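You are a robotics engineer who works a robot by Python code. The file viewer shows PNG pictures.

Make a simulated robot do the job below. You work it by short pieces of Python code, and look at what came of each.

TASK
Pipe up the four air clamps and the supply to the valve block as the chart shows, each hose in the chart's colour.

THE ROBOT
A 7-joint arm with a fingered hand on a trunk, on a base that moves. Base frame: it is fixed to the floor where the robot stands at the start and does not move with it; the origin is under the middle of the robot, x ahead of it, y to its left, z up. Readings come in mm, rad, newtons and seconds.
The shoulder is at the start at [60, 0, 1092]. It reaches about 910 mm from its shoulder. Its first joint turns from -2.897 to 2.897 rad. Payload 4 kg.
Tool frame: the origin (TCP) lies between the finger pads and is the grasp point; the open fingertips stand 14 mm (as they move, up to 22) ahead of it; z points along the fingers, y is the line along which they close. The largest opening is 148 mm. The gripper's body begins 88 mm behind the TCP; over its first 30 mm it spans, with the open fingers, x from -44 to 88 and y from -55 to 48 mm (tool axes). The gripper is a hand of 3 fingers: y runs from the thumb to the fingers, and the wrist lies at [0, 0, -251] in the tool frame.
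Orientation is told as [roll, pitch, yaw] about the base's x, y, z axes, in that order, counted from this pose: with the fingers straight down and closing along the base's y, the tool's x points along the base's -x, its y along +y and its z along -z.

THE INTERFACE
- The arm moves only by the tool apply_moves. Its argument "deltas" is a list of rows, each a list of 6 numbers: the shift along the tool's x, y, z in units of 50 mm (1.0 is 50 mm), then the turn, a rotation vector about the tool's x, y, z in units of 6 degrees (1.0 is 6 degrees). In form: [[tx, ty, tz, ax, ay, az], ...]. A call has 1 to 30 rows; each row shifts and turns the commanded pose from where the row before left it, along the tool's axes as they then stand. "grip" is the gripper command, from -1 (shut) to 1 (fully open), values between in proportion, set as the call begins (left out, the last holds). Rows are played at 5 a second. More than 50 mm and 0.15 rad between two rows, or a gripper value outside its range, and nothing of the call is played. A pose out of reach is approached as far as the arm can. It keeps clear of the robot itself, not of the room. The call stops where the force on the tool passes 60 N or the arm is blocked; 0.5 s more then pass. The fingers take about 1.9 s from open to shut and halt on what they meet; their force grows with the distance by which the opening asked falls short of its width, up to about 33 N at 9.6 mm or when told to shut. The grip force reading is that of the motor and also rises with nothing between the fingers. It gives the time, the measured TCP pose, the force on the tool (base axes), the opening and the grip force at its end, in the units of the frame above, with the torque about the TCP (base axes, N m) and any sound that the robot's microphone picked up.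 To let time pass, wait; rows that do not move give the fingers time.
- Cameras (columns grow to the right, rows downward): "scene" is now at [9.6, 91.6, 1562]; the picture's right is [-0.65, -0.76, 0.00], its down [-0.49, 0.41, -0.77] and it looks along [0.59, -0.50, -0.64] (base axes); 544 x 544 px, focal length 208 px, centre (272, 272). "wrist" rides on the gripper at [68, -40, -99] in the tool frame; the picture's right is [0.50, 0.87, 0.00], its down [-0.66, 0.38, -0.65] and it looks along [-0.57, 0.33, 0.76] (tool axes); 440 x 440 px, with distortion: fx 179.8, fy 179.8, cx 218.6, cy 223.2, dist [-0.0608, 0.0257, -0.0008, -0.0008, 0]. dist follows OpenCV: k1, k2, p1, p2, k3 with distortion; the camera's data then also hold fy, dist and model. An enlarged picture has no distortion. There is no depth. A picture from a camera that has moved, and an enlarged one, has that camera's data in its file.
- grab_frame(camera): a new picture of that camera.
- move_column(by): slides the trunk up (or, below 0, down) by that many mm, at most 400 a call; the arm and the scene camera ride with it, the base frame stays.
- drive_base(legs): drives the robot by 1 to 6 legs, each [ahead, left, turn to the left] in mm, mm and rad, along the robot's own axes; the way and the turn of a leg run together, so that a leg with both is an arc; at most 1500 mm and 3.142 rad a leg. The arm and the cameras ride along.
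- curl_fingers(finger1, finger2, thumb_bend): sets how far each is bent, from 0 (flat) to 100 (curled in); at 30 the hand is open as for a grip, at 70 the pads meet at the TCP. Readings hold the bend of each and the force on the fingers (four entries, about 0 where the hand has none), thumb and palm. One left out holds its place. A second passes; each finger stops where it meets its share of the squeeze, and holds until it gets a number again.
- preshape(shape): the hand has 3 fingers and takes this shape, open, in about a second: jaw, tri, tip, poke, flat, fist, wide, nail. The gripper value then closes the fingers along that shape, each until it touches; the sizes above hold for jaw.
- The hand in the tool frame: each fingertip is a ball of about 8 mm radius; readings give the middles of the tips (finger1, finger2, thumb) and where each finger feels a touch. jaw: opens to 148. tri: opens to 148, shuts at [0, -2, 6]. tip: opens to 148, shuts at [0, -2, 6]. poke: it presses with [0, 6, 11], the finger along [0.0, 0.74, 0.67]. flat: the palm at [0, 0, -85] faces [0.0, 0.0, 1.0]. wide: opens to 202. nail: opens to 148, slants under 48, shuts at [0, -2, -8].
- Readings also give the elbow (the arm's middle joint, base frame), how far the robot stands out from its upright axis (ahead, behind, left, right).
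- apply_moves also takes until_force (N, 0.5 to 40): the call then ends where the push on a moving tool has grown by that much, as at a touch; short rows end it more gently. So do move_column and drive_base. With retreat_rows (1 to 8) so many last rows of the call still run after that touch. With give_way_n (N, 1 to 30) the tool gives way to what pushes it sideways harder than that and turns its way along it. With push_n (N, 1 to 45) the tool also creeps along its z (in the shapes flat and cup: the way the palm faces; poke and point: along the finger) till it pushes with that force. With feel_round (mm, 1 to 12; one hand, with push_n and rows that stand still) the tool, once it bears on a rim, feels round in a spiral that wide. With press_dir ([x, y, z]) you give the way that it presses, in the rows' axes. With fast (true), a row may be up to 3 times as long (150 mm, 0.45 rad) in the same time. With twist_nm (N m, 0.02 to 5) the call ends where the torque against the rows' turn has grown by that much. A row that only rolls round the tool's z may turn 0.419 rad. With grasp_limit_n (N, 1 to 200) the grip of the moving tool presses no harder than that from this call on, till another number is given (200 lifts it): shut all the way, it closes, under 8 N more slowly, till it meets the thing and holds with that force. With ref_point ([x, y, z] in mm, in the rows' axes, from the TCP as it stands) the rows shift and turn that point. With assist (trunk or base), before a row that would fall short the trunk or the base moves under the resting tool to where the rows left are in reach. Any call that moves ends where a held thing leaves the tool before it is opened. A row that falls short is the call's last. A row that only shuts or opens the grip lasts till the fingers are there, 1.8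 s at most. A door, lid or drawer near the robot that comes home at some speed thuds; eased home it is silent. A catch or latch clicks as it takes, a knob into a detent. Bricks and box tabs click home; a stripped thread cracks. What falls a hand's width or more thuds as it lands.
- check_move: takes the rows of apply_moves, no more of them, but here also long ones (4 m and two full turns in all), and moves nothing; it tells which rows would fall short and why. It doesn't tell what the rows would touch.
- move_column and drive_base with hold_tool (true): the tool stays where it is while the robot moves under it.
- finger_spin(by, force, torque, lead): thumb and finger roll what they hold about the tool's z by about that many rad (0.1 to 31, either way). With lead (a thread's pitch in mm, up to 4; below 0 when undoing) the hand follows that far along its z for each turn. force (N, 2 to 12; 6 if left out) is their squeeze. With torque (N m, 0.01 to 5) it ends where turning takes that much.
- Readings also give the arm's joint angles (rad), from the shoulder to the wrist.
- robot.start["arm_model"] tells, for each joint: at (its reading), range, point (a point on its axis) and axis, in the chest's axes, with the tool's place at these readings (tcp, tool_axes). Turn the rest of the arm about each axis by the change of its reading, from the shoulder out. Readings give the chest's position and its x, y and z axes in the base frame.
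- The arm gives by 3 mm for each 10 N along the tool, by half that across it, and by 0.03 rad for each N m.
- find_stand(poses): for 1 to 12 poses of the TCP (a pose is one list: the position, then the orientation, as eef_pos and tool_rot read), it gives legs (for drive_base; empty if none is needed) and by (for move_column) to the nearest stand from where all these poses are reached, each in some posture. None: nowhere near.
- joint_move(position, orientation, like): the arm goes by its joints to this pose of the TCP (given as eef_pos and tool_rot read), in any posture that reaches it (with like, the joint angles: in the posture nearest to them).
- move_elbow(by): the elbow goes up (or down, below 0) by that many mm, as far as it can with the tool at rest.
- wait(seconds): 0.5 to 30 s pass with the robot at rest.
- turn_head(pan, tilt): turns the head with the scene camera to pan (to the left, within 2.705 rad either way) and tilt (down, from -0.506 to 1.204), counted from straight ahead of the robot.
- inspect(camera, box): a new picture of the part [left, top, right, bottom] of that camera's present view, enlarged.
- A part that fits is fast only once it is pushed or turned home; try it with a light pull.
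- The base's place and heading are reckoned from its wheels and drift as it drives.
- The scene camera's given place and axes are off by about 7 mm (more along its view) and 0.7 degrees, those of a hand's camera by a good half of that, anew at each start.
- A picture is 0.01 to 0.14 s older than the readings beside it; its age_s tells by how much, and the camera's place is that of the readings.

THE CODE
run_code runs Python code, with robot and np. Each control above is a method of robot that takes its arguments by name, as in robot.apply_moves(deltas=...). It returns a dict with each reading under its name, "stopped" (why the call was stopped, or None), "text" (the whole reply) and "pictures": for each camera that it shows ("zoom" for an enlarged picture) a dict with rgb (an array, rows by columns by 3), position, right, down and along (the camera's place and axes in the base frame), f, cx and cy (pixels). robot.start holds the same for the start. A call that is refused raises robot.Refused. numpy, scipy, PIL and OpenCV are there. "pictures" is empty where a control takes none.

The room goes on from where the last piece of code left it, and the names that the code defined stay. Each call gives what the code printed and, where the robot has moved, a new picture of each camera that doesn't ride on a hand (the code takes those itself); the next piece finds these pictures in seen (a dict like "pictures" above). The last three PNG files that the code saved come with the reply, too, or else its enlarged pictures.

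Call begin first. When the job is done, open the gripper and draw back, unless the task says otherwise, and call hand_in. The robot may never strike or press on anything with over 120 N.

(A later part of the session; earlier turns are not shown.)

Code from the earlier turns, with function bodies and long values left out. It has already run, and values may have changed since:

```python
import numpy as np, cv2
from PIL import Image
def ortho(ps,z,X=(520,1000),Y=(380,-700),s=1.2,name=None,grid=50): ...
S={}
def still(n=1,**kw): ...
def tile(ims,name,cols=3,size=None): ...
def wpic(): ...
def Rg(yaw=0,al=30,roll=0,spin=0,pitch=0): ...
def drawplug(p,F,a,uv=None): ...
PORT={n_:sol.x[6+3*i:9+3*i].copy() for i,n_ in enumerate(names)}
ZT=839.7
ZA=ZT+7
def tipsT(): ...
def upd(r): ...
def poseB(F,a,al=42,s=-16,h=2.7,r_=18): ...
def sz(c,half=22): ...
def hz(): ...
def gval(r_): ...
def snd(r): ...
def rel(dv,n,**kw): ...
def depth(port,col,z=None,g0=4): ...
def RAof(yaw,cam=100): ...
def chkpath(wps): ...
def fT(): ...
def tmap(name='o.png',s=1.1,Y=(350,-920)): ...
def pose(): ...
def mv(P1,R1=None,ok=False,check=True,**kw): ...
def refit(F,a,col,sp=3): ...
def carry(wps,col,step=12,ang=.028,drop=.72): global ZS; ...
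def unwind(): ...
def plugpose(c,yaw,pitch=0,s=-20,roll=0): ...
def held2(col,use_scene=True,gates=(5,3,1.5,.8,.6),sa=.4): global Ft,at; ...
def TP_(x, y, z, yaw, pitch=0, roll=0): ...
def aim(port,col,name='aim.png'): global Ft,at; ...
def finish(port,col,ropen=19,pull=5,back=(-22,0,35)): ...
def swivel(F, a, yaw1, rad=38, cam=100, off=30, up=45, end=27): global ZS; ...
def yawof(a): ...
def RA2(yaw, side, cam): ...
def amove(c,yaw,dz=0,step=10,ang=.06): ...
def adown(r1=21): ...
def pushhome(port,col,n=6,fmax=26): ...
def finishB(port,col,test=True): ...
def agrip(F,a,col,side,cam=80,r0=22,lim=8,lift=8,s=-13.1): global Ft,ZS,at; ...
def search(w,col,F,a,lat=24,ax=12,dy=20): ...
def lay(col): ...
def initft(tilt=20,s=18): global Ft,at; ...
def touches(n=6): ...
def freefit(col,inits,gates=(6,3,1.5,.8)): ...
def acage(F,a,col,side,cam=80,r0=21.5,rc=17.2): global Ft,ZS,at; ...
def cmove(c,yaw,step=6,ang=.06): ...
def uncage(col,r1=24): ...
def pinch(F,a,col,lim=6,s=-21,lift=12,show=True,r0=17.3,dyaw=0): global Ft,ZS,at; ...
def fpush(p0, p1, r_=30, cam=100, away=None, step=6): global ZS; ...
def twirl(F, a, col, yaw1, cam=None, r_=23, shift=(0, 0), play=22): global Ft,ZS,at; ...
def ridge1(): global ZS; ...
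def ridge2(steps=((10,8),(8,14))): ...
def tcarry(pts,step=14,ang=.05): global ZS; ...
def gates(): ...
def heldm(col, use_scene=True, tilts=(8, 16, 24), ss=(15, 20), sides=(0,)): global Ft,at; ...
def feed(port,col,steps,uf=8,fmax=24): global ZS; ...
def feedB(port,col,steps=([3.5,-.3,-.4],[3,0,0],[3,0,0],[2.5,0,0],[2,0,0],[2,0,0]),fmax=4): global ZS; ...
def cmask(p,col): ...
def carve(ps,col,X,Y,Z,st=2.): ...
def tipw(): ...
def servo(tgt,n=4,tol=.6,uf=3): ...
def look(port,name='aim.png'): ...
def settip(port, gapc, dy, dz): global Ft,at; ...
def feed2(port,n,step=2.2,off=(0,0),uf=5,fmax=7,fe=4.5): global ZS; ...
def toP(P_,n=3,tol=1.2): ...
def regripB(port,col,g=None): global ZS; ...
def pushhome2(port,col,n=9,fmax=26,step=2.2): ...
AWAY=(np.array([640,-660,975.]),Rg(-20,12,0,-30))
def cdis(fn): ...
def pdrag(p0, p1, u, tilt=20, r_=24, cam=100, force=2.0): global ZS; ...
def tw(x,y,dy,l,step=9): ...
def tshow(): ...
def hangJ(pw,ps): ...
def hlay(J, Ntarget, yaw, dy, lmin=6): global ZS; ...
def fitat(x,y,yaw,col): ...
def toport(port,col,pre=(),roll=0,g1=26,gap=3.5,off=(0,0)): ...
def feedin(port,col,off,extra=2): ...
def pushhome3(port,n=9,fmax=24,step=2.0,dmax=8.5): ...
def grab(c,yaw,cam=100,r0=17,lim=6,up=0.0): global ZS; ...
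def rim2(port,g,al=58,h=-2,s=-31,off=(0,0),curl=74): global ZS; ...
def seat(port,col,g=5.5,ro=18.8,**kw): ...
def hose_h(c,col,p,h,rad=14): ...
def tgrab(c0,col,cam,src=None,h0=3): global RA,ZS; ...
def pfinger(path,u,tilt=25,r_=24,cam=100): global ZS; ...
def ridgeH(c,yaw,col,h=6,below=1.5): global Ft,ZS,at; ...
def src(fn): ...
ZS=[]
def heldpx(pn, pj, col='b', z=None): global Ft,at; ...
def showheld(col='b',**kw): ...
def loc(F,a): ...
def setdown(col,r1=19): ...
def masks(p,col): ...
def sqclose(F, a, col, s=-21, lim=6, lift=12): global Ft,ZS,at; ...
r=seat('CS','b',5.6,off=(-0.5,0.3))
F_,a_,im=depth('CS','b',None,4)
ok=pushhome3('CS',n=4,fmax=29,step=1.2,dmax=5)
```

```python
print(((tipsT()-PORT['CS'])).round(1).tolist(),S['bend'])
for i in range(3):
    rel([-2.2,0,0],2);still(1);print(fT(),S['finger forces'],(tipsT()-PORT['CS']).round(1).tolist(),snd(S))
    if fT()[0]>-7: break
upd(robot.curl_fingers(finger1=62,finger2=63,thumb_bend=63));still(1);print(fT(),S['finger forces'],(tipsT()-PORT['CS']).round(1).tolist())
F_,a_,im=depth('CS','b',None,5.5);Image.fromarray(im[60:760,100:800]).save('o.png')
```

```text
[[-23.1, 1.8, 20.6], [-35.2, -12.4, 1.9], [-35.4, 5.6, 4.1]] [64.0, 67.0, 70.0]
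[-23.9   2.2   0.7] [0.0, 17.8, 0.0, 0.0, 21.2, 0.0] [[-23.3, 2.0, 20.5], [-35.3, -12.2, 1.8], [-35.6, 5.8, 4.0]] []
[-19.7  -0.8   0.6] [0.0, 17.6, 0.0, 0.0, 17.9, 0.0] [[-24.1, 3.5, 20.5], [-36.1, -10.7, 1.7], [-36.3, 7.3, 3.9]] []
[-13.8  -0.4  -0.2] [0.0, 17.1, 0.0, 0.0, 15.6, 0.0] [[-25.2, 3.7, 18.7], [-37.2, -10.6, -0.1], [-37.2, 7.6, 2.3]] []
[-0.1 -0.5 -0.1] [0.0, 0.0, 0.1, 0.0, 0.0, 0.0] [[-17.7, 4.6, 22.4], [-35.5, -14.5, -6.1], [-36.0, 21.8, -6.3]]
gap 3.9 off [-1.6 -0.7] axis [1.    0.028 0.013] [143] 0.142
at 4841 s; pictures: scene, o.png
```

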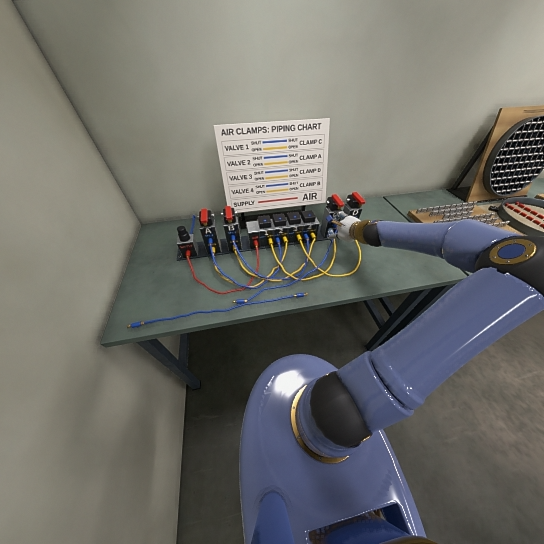

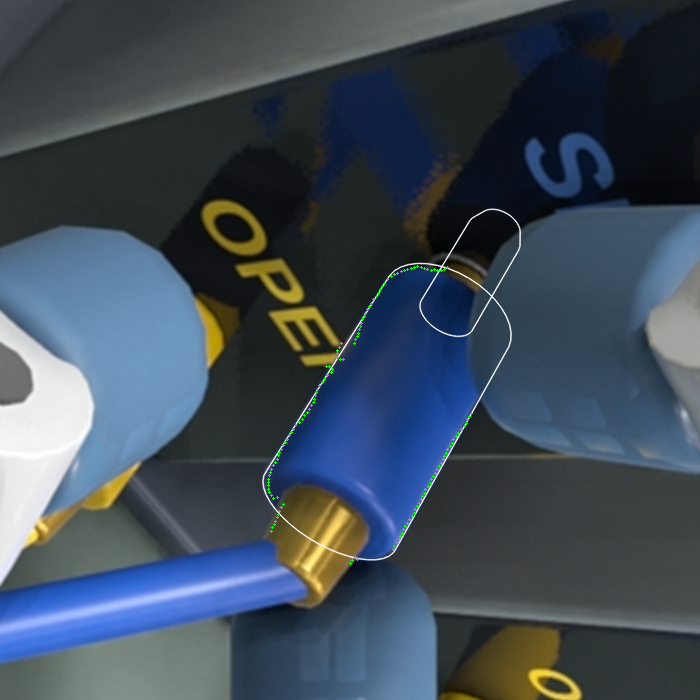

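```python
still(1,grip=gval(18.8),grasp_limit_n=200);still(1)
rim2('CS',4.5,off=(-0.8,-1.8))
def pushhome4(port,n=9,fmax=24,step=2.0,dmax=8.5,tz=-1.):
    P0=pose()[0].copy();ok=False
    for i in range(n):
        f=fT();ey=np.clip(f[1]*.3,-1.2,1.2);tp=tipsT()[1:].mean(0)-PORT[port];ez=np.clip((tz-tp[2])*.5,-.8,.8);st=step if abs(f[1])<3.5 else .5
        r=rel([st,ey,ez],2,until_force=10);s_=snd(r);r2=still(1);s_+=snd(r2);d=pose()[0]-P0;print(d.round(1),(tipsT()[1:].mean(0)-PORT[port]).round(1),fT(),S['finger forces'],s_)
        if s_: ok=True;break
        if fT()[0]<-fmax or d[0]>dmax or S['finger forces'][1]<1: break
    ZS.append(hz());tile([z_['rgb'][60:380,60:380] for z_ in ZS],'t.png',4,330);return ok
ok=pushhome4('CS',fmax=26);print(ok)
```

```text
to rim [0.2 0.5 0.1] [-0.3 -0.4  0.3] [0.1, 0.0, 0.1, 0.0, 0.0, 0.1] False
[0.1, 9.8, 0.0, 0.0, 14.1, 0.0] [64.0, 67.0, 70.0] [[-21.4, 2.1, 18.5], [-32.0, -10.8, 0.2], [-32.6, 6.7, -0.0]] [-8.3  5.6 -0.2]
[0.1 0.2 0.4] [-36.6  -2.6  -1.3] [-9.4  3.4  0. ] [0.0, 10.7, 0.1, 0.0, 14.7, 0.0] []
[0.4 1.3 0.5] [-36.2  -1.6  -0.5] [-13.2   2.6   0.1] [0.1, 12.0, 0.0, 0.0, 15.3, 0.0] []
[ 0.5  1.5 -0.1] [-36.1  -1.3  -1.1] [-20.1   1.5  -0.4] [0.1, 14.8, 0.0, 0.0, 17.3, 0.0] []
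[1.4 2.9 0.4] [-35.7  -1.   -0.4] [-21.5   2.6  -0.8] [0.1, 15.6, 0.1, 0.0, 18.5, 0.1] []
[1.7 3.2 0.4] [-35.2  -0.7  -0.9] [-23.8   1.9  -0.3] [0.1, 16.5, 0.0, 0.1, 19.4, 0.1] []
[ 3.1  3.6 -0.6] [-33.8   0.6  -1.9] [-28.4   2.   -0.2] [0.0, 17.3, 0.0, 0.0, 23.5, 0.1] []
False
at 4852 s; pictures: scene, t.png
```

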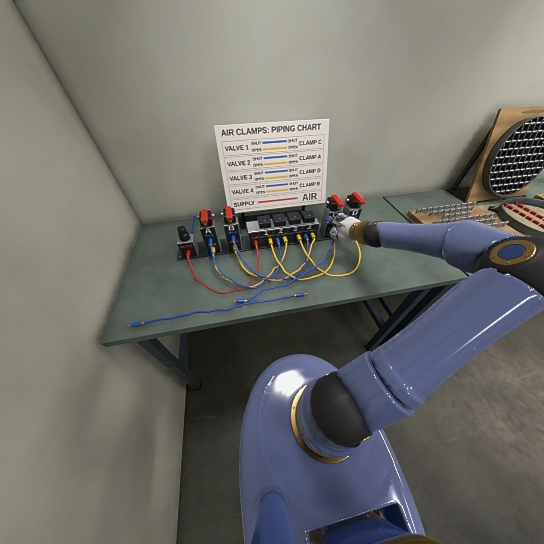

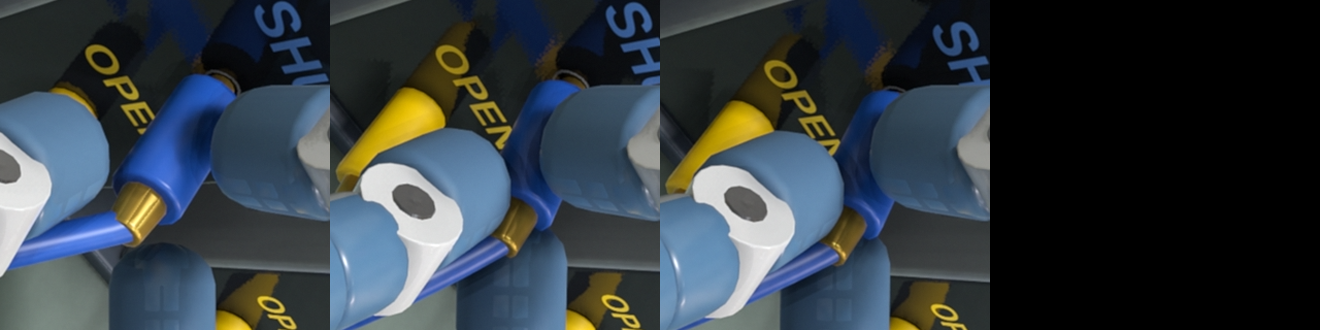

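```python
ok=pushhome4('CS',n=5,fmax=34,step=1.3,dmax=5);print(ok)
if ok: print('gap',finishB('CS','b'))
```

```text
[3.4 0.1 1.2] [-31.1   0.2  -1.6] [-21.1   2.9  -0.7] [0.0, 15.4, 0.0, 0.1, 19.7, 0.0] ['heard: snap']
True
pull [(-0.3, 1.8), (-0.2, 2.3), (-1.2, 6.5)] [2.7, 6.2, 0.0, 0.0, 6.8, 0.0]
gap -1.1 off [-0.5 -0.3] axis [0.999 0.012 0.038] [162] 0.136
back None [-0.   0.1 -0.6]
gap -1.1022689440620752
at 4868 s; pictures: scene, t.png, aim.png
```

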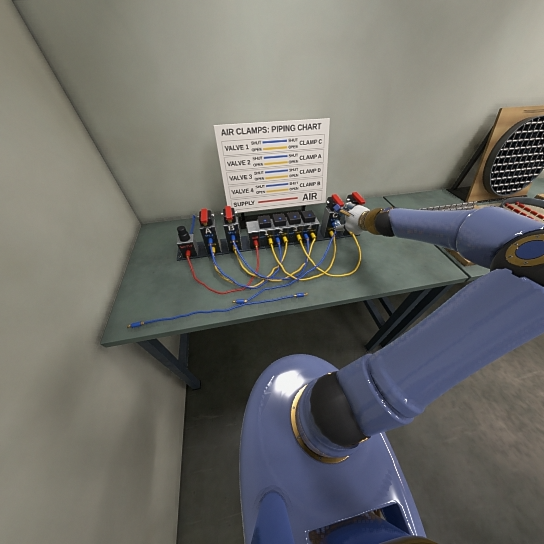

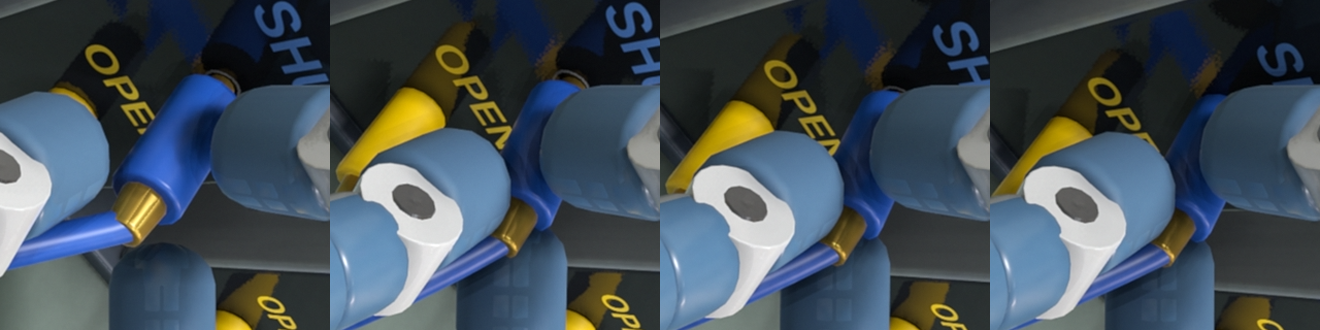

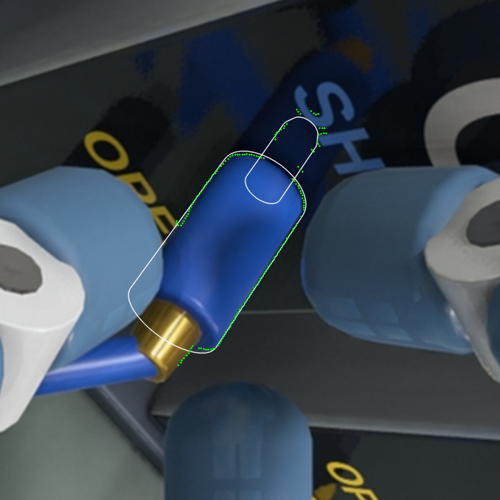

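```python
rel([-40,0,10],5,until_force=5);unwind();mv(*AWAY);zs=tmap('m.png',Y=(350,-1000),s=1.0)
z2=sz(np.array([625,-90,ZA]),70);ortho([z2],ZA,(550,720),(20,-220),4,'o.png')
```

```text
at 4874 s; pictures: scene, m.png, o.png
```

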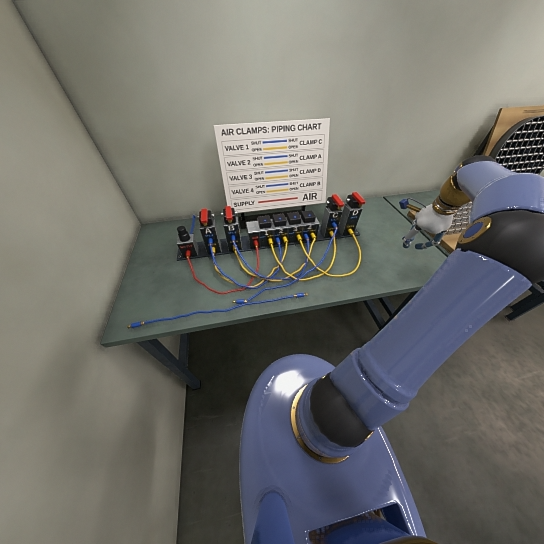

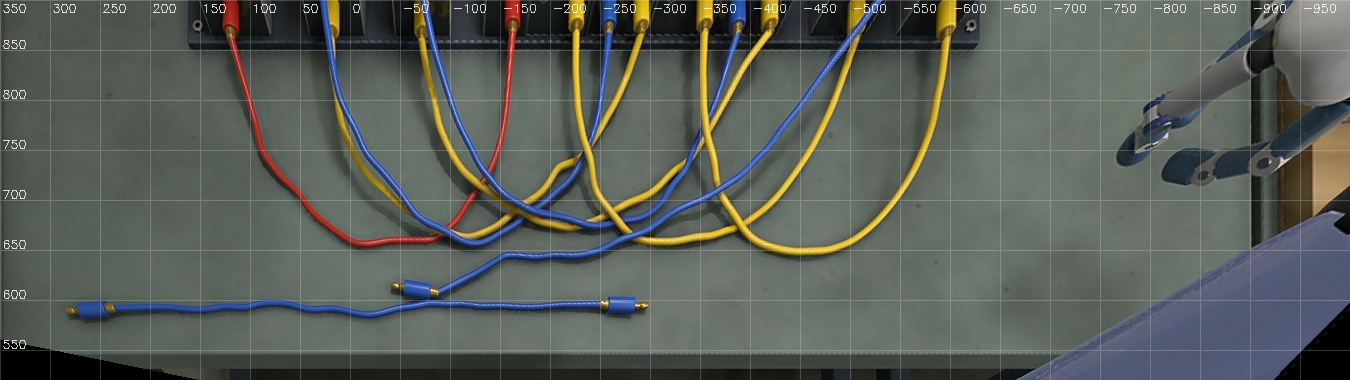

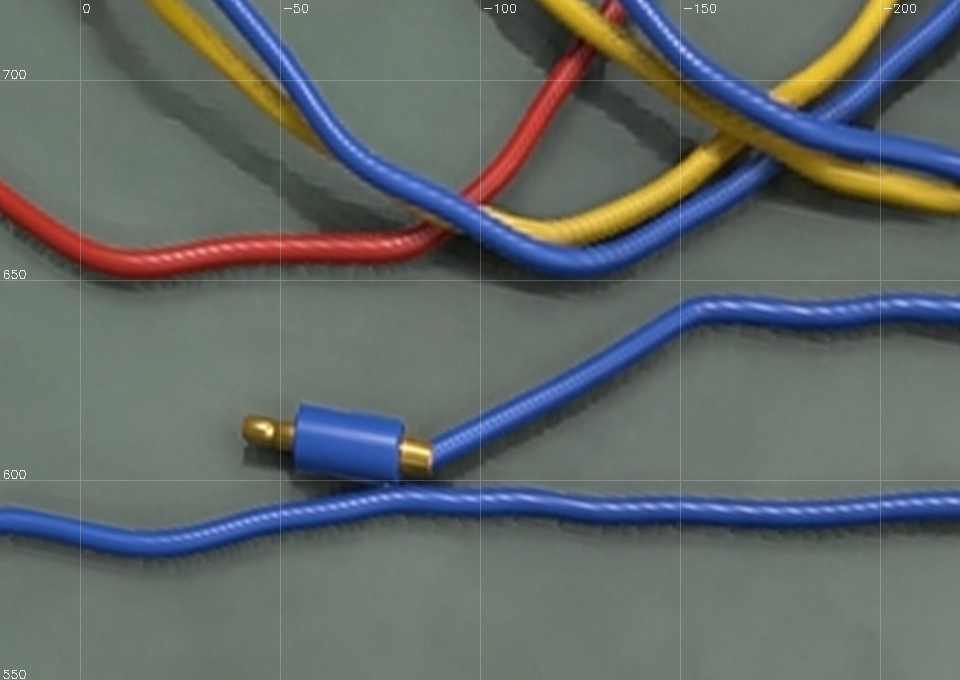

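```python
mv([620,-400,985],RAof(90,100))
c_,d_=hose_h(np.array([594.,-98]),'b',[z2],3,9);print(c_,d_)
pdrag(c_+[1,0],c_+[-21,0],(0,-1))
mv([620,-300,985],RAof(90,100));mv(*AWAY)
z2=sz(np.array([625,-90,ZA]),70);ortho([z2],ZA,(550,720),(20,-220),4,'o.png')
```

```text
[597.182 -98.101] [0.032 0.999]
tips [[0.6, 19.8, -14.2], [20.1, -13.2, -1.7], [-19.8, -13.2, -1.1]] 0
down [598.6 -93.6 854.1] 14.4 [0.1, 0.1, 0.0, 0.0, 0.0, 0.0] [ 0.4 -0.   1.2]
[587.9 -97.7 853.1] [0.1, 0.0, 0.1, 0.0, 0.0, 0.0] [ 1.5 -0.5  2.2]
[577.3 -95.5 854.8] [0.0, 0.0, 0.0, 0.1, 0.0, 0.0] [ 1.9 -0.3  3.1]
at 4892 s; pictures: scene, t.png, o.png
```

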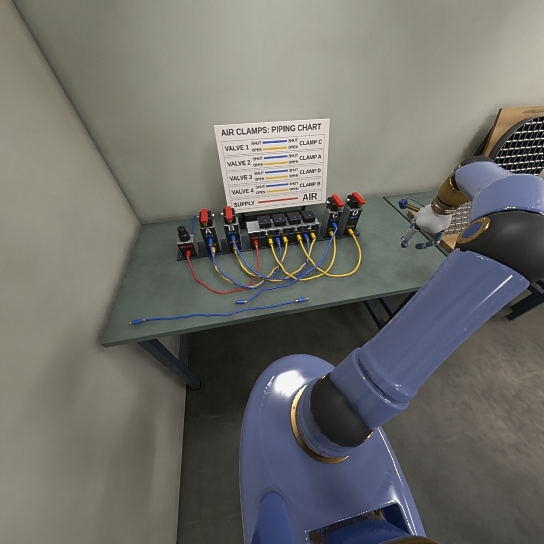

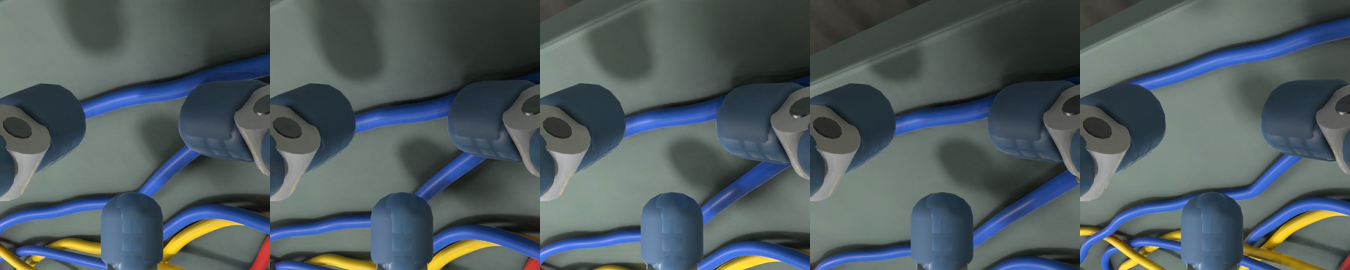

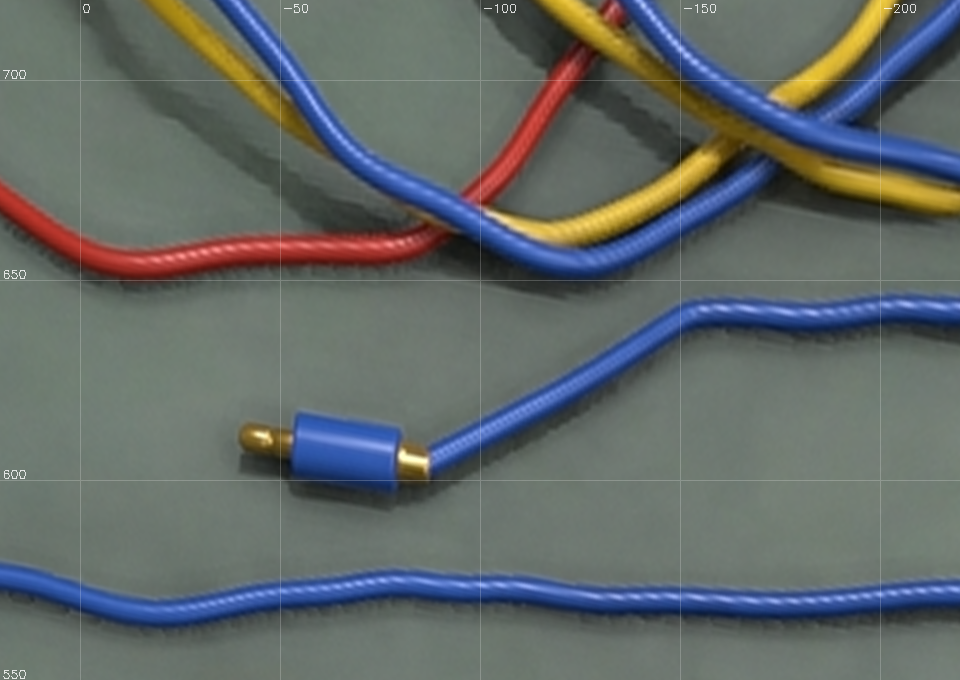

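```python
F,a=fitat(609,-53,84,'b');AL=46
P_,R_=poseB(F,a,AL,s=-21,h=2,r_=17.3)
wp=[([630,-330,1000],Rg(35,20,0,-30)),(P_+[0,-30,110],Rg(70,38,0,-30)),(P_+[0,0,60],R_),(P_,R_)]
print(chkpath(wp))
still(1,grip=gval(20.5),grasp_limit_n=200)
for p_,r_ in wp[:3]: mv(p_,r_);print(S['joint angles'])
mv(P_+[0,0,22],R_);mv(P_+[0,0,13],R_);still(1)
F,a,z=refit(F,a,'b');Image.fromarray(drawplug(z,F,a)[60:760,100:800]).resize((500,500)).save('fit.png');print(loc(F,a))
```

```text
[608.9 -54.1 846.7] 81.2 [220] 0.205
every row is in reach
[1.422, -0.021, 0.963, 1.995, 0.38, 1.018, -0.192]
[1.208, -0.094, 1.096, 2.257, 0.92, 0.983, -0.836]
[1.045, 0.353, 1.105, 2.276, 0.777, 0.71, -0.963]
refit [-0.   0.1 -0. ] [0.161 0.987 0.001] [171] 0.167
[[-2.4, 0.2, 35.8], [-22.8, -17.6, 13.5], [-23.4, 17.0, 13.9]]
at 4900 s; pictures: scene, fit.png
```

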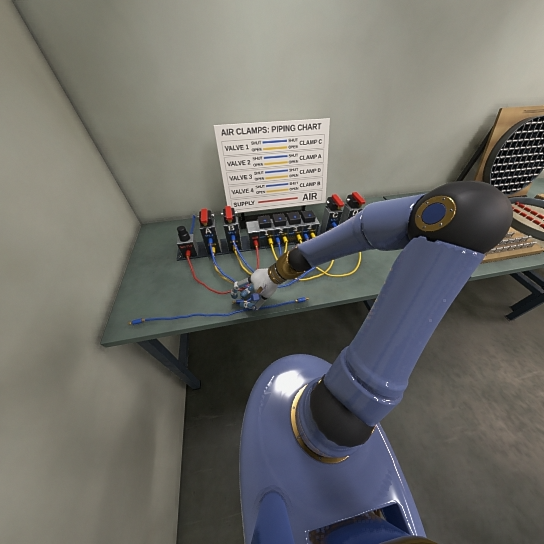

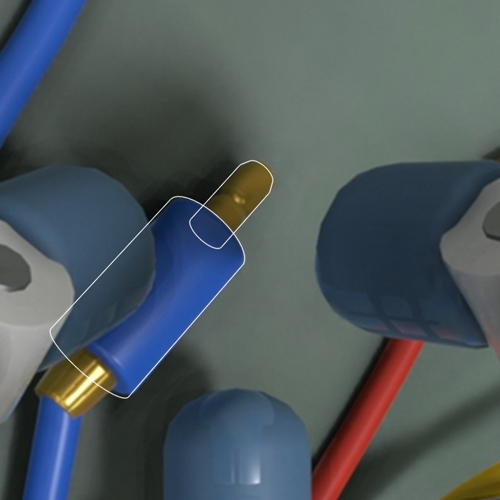

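```python
still(1,grip=gval(19))
sqclose(F,a,'b');showheld('b',gates=(3,1.5,.8,.6),sa=.15)
```

```text
over [[-3.4, -0.1, 25.4], [-20.2, -13.8, 6.7], [-19.1, 14.9, 8.0]]
down [ 0.   0.9 -1.2] [0.0, 0.3, 0.0, 0.0, 0.5, 0.1] [[-2.6, -0.3, 19.3], [-19.9, -14.8, 0.7], [-18.8, 14.9, 1.4]] [0.7 0.5 0.2]
half [0.0, 1.8, 0.0, 0.1, 2.7, 0.0] [[-6.1, 1.5, 17.9], [-19.5, -11.7, 2.9], [-21.2, 14.5, 4.3]] [0.4 0.2 1.3]
closed [0.0, 1.8, 0.1, 0.0, 2.7, 0.0] [[-6.1, 1.5, 17.9], [-19.5, -11.7, 2.9], [-21.2, 14.5, 4.3]] [-0.8  0.8  1.9]
pressed [0.1, 2.6, 0.0, 0.1, 3.7, 0.0] [[-6.4, 1.5, 17.6], [-19.8, -11.7, 2.6], [-21.5, 14.4, 4.0]] [0.1 0.9 1.2]
up [0.0, 2.2, 0.0, 0.0, 2.1, 0.0] [69.0, 67.0, 65.0]
held [0.0, 4.9, 0.0, 0.1, 5.0, 0.0] [72.0, 68.0, 66.0]
contacts s [-20.6 -20.9] Ft [ 4.5  2.3 23.1] axis [0.995 0.023 0.099] tilt to z 42.7 [96] 0.134
F [608.1 -52.7 859.7] yaw 82.5 pitch -1.1 [[-13.6, -0.4, 16.0], [-20.5, -11.3, 3.2], [-20.9, 13.1, 3.0]] [0.0, 4.9, 0.0, 0.1, 5.0, 0.0]
at 4915 s; pictures: scene, t.png, o.png
```

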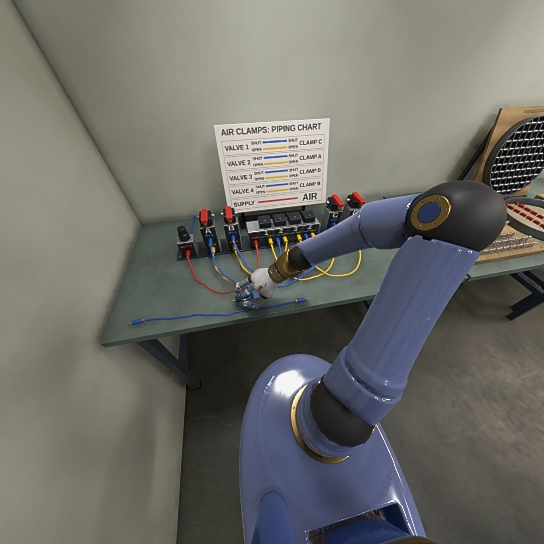

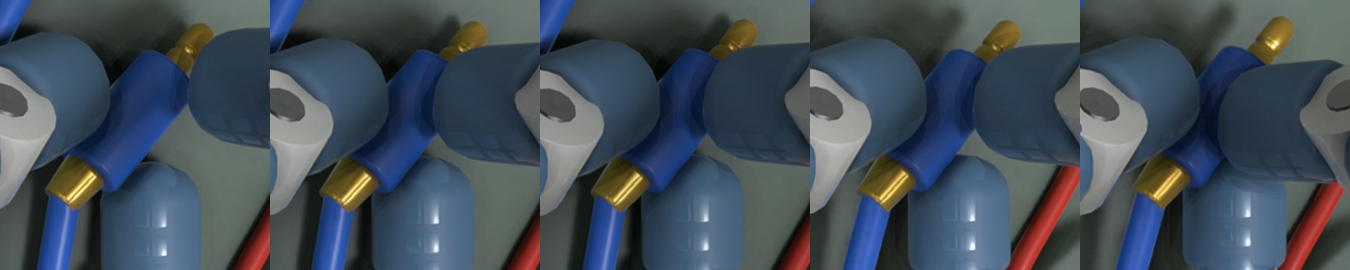

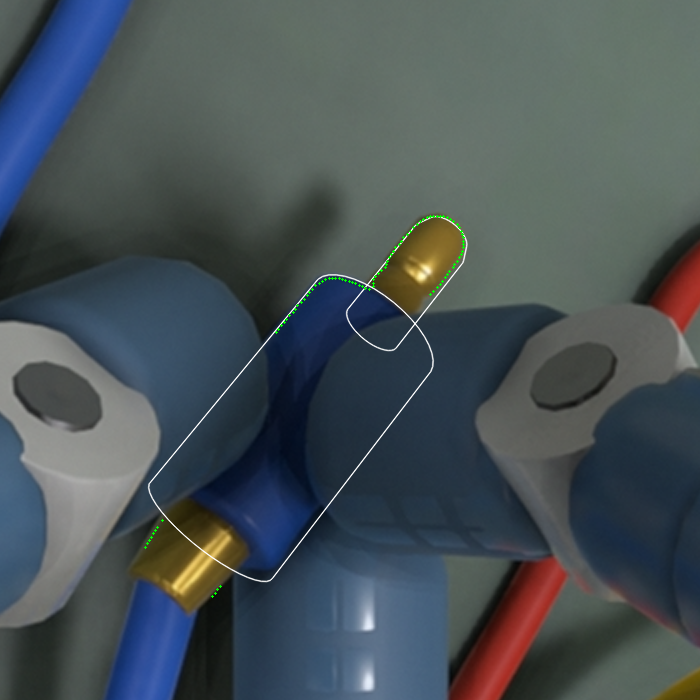

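```python
c_,d_=hose_h(np.array([577.,-92]),'b',[z2],3,9);print(c_,d_)
carry([plugpose((595,-82,ZA+15),79)],'b',step=6,ang=.03,drop=.6)
ridgeH(c_,76,'b')
still(1,grasp_limit_n=17);upd(robot.curl_fingers(finger1=66,finger2=72,thumb_bend=72));print(S['finger forces'],S['bend'])
```

```text
[575.578 -91.87 ] [0.091 0.996]
[594. -84. 872.] 5.35 0.1 [72.0, 68.0, 66.0] [1.072, 0.499, 1.091, 2.382, 0.82, 0.527, -1.094]
err [-0.3 -1.2] [0.0, 5.4, 0.0, 0.0, 5.3, 0.0]
rest [575.4 -91.2 852.6] 5.9 True [-0.4  0.1  2.2] [0.1, 5.7, 0.0, 0.0, 5.9, 0.1]
bend [66.0, 66.0, 64.0] ff [0.1, 0.1, 0.0, 0.0, 0.3, 0.1] gf 0.0 tips [[13.4, 7.2, 5.7], [-12.7, 7.7, 4.8], [0.1, -17.7, 5.5]] touch None
down -3.8 False [14.9 -2.8 -3.2] [0.0, 1.1, 0.0, 0.1, 1.4, 0.0] [-0.2  0.5  0.3]
bend [66.0, 65.0, 70.0] ff [0.0, 1.9, 0.0, 0.1, 2.5, 0.1] gf 1.9 tips [[13.1, 7.8, 5.9], [-13.8, 10.1, 7.5], [0.4, -12.4, 8.3]] touch [None, [-10.0, 5.1, 7.1], [-2.6, -8.0, 6.2]]
bend [66.0, 65.0, 70.0] ff [0.0, 2.2, 0.0, 0.1, 2.3, 0.0] gf 1.9 tips [[13.1, 7.8, 5.9], [-13.8, 10.1, 7.5], [0.4, -12.4, 8.3]] touch [None, [-9.8, 5.1, 7.2], [-3.5, -6.7, 6.5]]
[0.0, 0.1, 0.1, 0.0, 0.0, 0.0] [66.0, 68.0, 70.0]
at 4929 s; pictures: scene, t.png, o.png
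```

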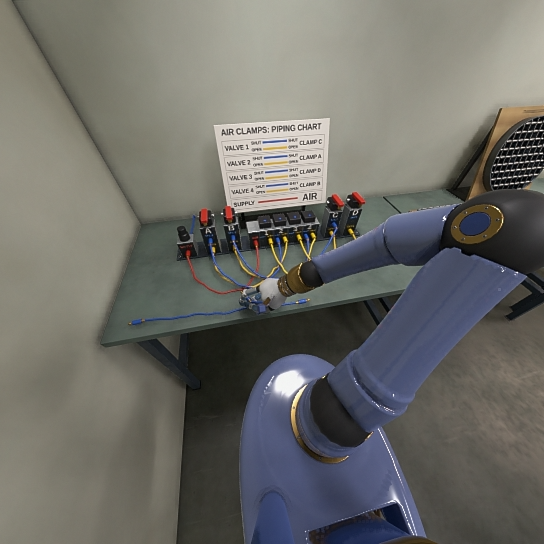

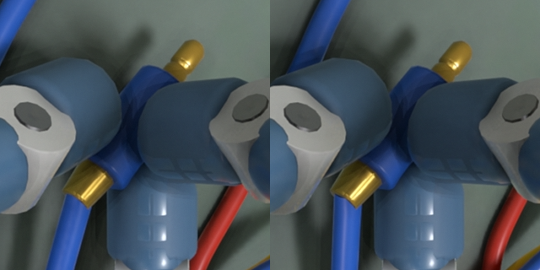

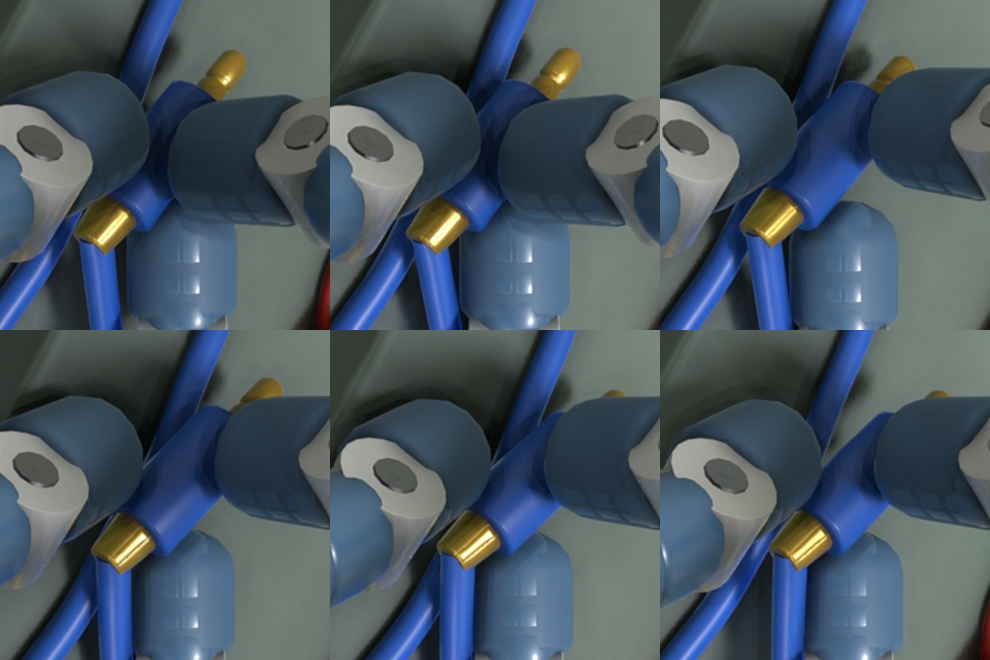

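```python
z=hz();w=wpic();z2=sz(np.array([590,-90,ZA]),50);tile([np.asarray(x['rgb']).astype(np.uint8) for x in (z,w,z2)],'o.png',3,440);print(S['text'][:700])
```

```text
time: 4929.1
eef_pos: [496.2, -307.5, 870.4]
tool_rot: [0.497, 0.69, -1.537]
force: [-0.1, -0.4, 0.0]
mean force: [-0.01, 0.26, -0.03]
moment: [0.0, 0.0, 0.02]
gripper_width: 0.0
grasp_force: 0.1
shape: fingers
bend: [66.0, 68.0, 70.0]
finger forces: [0.0, 0.1, 0.1, 0.0, 0.0, 0.0]
fingertips: [[12.7, 9.6, 6.4], [-9.6, 7.1, 6.4], [0.1, 5.1, 1.5]]
joint angles: [1.21, 0.478, 1.19, 2.484, 0.913, 0.471, -1.176]
elbow: [172.3, -480.3, 1288.7]
trunk travel left (down, up): [-429.0, 161.0]
robot x, y, heading: [84.8, -288.8, -0.402]
stands out: [427.0, 315.0, 324.0, 297.0]
chest position: [85.7, -286.3, 993.5]
chest axes: [[0.9216, -0.3882, 0.0], [0.3882, 0.9216, 0.0], [0.0001, 0.0, 1.0]]
head pan,
at 4930 s; pictures: o.png
```

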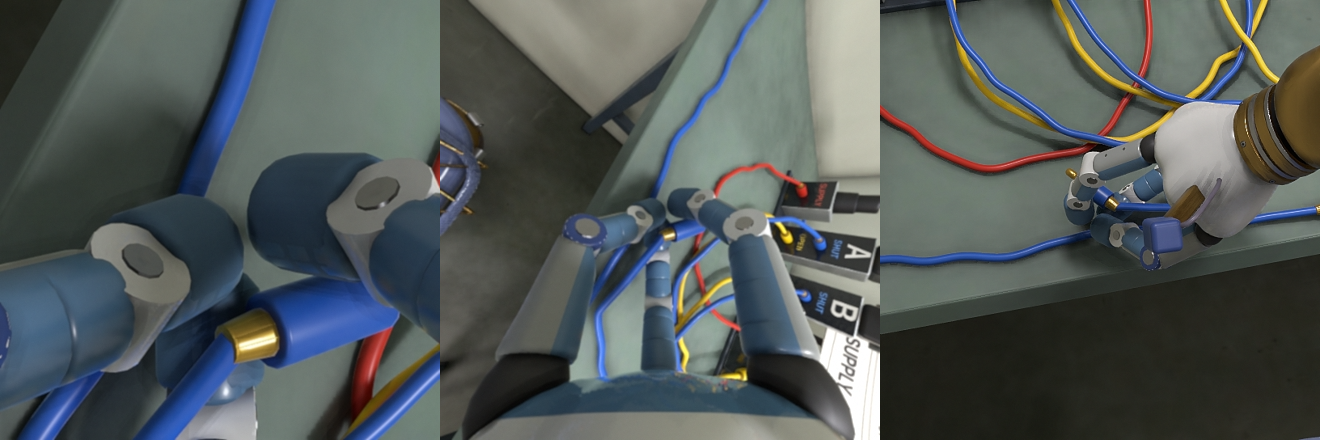

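```python
ZS=[wpic()]
rel([6,0,-5],3,until_force=2)
upd(robot.curl_fingers(thumb_bend=62));ZS.append(wpic())
upd(robot.curl_fingers(finger1=60,finger2=64));ZS.append(wpic());print((tipsT()-[0,0,ZT]).round(1),S['finger forces'])
tile([z_['rgb'][120:340,110:330] for z_ in ZS],'t.png',3,400)
z2=sz(np.array([590,-90,ZA]),40);Image.fromarray(np.asarray(z2['rgb']).astype(np.uint8)).save('o.png')
```

```text
[[588.6 -68.9  41.8]
 [598.4 -96.3  15.3]
 [561.2 -88.3  14.5]] [0.1, 0.3, 0.1, 0.0, 0.0, 0.0]
at 4934 s; pictures: scene, t.png, o.png
```

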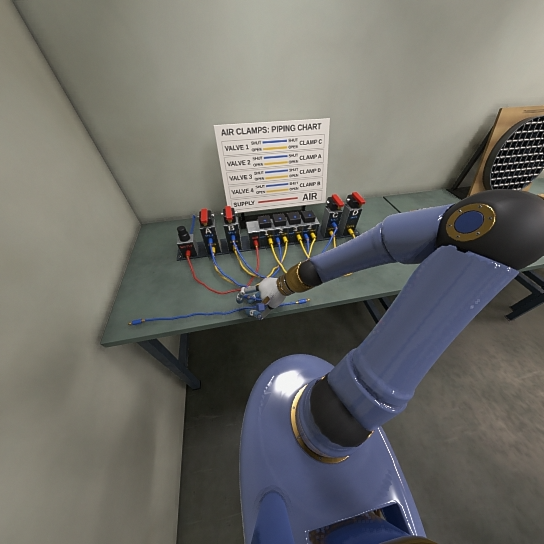

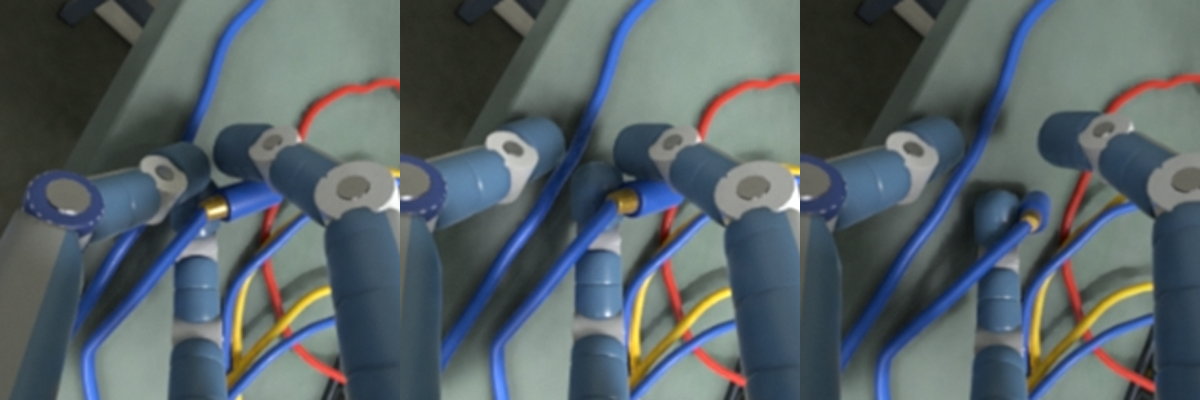

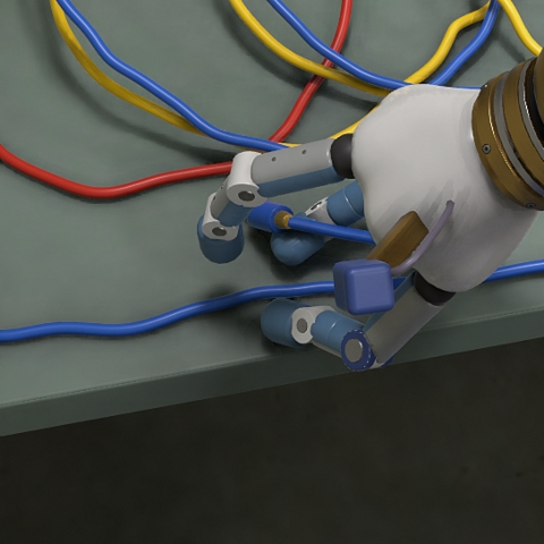

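```python
ZS=[]
for i in range(3):
    rel([3,-10,-.5],3,until_force=2.5);ZS.append(wpic());print(S['finger forces'],fT())
tile([z_['rgb'][120:340,110:330] for z_ in ZS],'t.png',3,400)
z2=sz(np.array([595,-120,ZA]),50);Image.fromarray(np.asarray(z2['rgb']).astype(np.uint8)).save('o.png')
```

```text
[0.0, 0.1, 0.0, 0.0, 0.0, 0.0] [ 0.1 -0.5  0.7]
[0.1, 0.0, 0.0, 0.0, 0.0, 0.0] [ 0.3 -0.5 -0.2]
[0.0, 0.1, 0.0, 0.0, 0.0, 0.0] [1.  0.4 0.2]
at 4937 s; pictures: scene, t.png, o.png
```

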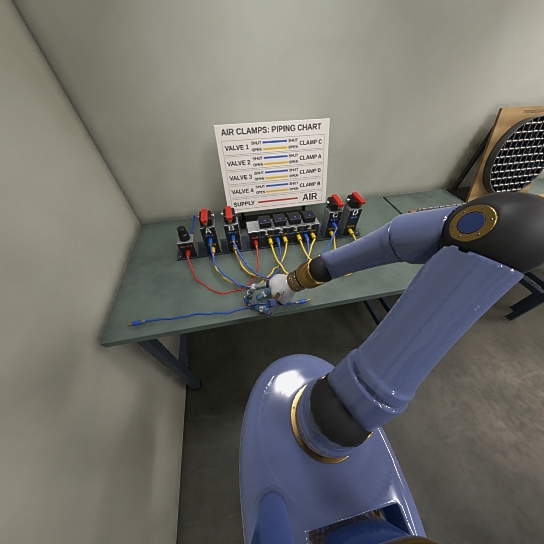

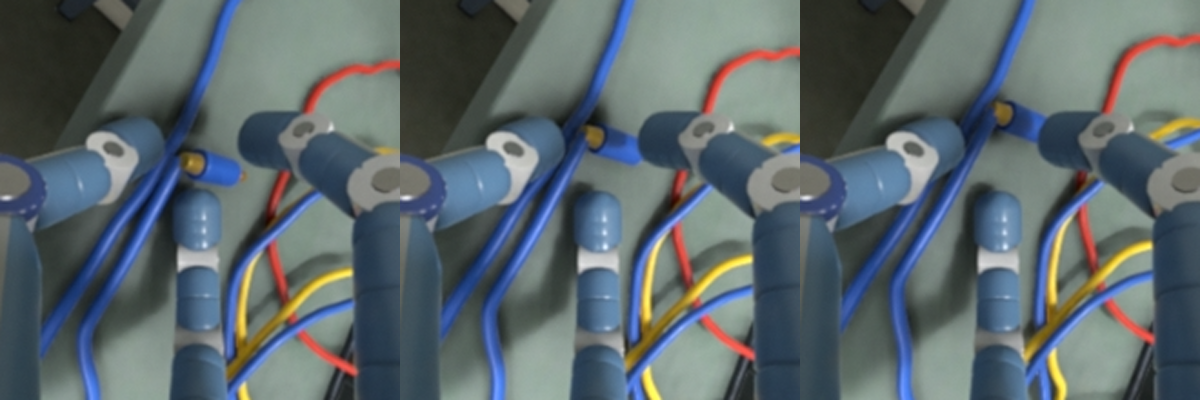

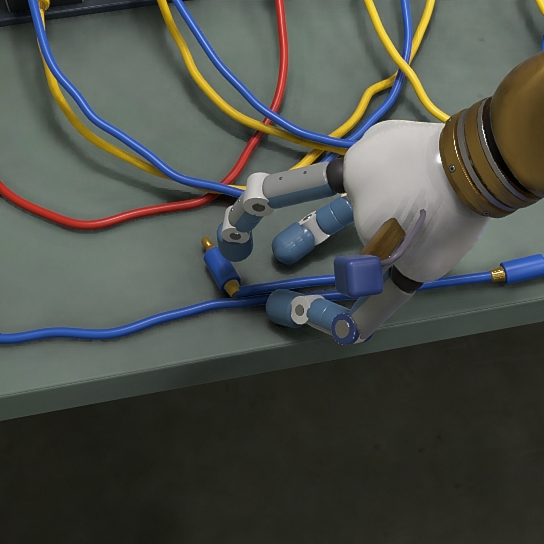

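```python
rel([0,-10,45],6,until_force=3);still(1,grip=gval(20.5),grasp_limit_n=200)
mv([620,-200,975],Rg(65,30,0,-30));mv([630,-380,1000],Rg(30,15,0,-30));mv(*AWAY)
z2=sz(np.array([610,-130,ZA]),80);ortho([z2],ZA-3,(540,720),(0,-300),4,'o.png')
```

```text
at 4945 s; pictures: scene, o.png
```

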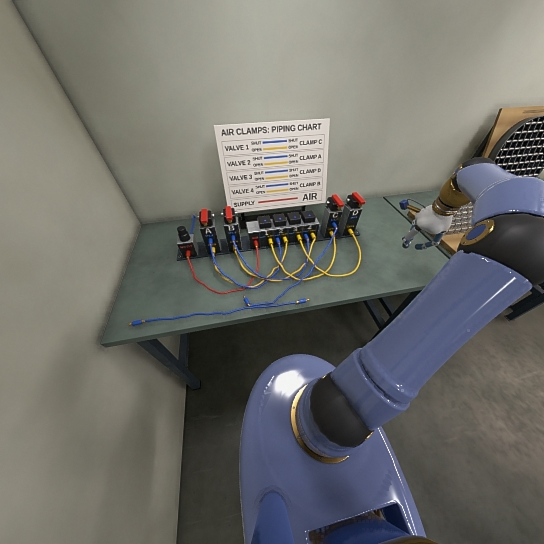

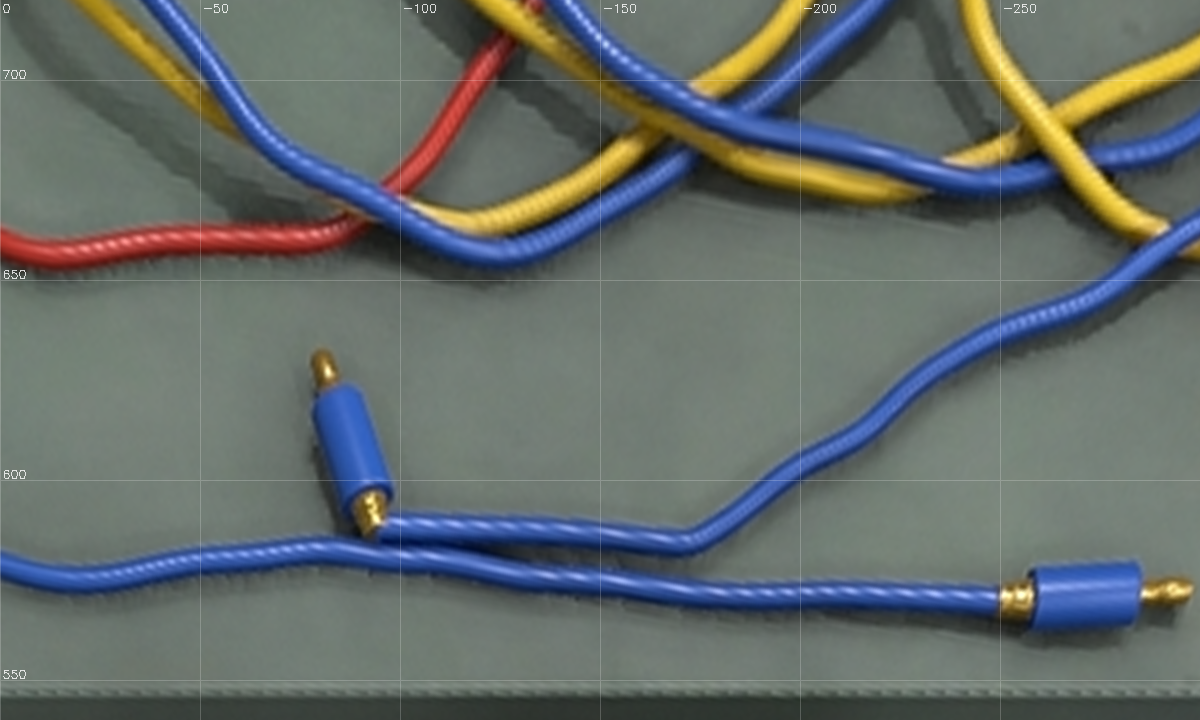

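```python
F,a=fitat(618,-83,17,'b')
mv([620,-380,985],RAof(90,100))
agrip(F,a,'b',+1,cam=70,r0=21,s=-11.5)
```

```text
[616.2 -84.7 846.7] 19.7 [125] 0.196
refit [-0.   0.3  0. ] [ 0.963  0.27  -0.002] [185] 0.214
down [-0.6 -2.   2. ] None [-0.9  0.8  2.7]
bend [66.0, 67.0, 66.0] ff [3.7, 2.7, 0.0, 0.0, 3.9, 0.1] gf 3.2 tips [[12.7, 9.2, 6.0], [-12.4, 7.4, 5.1], [0.7, -15.6, 5.5]] touch [[10.1, 4.2, 4.8], [-11.4, 1.4, 8.3], [-0.6, -10.1, 5.9]]
[-1.  -2.   1.7]
bend [66.0, 67.0, 66.0] ff [5.1, 3.2, 0.0, 0.0, 6.6, 0.0] gf 5.9 tips [[13.6, 8.0, 6.0], [-11.5, 7.1, 5.8], [0.3, -16.7, 5.6]] touch [[9.9, 3.1, 4.4], [-10.0, 1.8, 7.6], [-0.7, -11.2, 6.0]]
at 4961 s; pictures: scene, t.png
```

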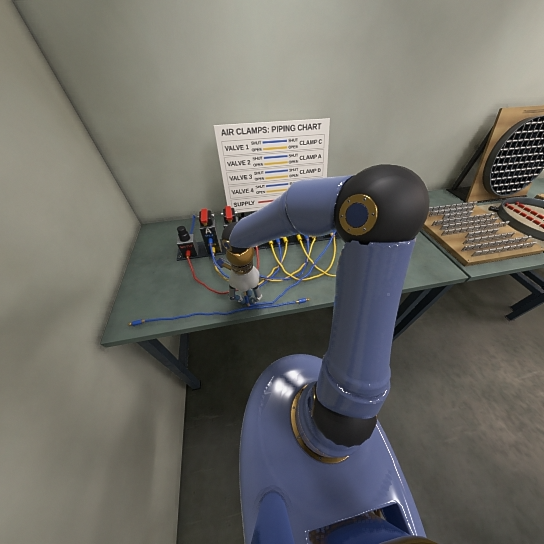

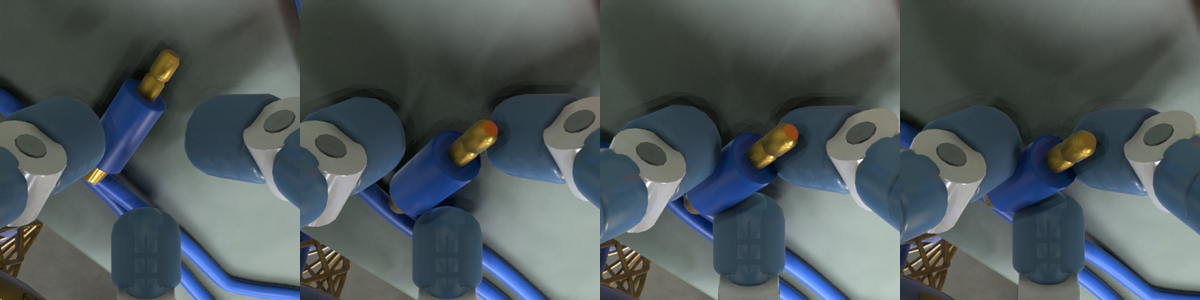

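```python
amove((625,-80),35,dz=14,step=6)
amove((648,-72),45,dz=8,step=6)
amove((630,-68),52,dz=-16,step=5)
z2=sz(np.array([620,-140,ZA]),80);ortho([z2],ZA-3,(540,720),(0,-300),3,'o.png');tile([hz()['rgb']],'t.png',1,400)
```

```text
(625, -80) 35 -10 [-0.1, 0.1, 0.0] [4.7, 3.8, 0.1, 0.1, 7.5, 0.0]
(648, -72) 45 -10 [0.3, -0.0, -0.1] [4.2, 3.7, 0.1, 0.0, 7.1, 0.1]
(630, -68) 52 -5 [0.3, 0.2, -0.1] [4.5, 3.8, 0.0, 0.0, 7.3, 0.0]
at 4971 s; pictures: scene, o.png, t.png
```

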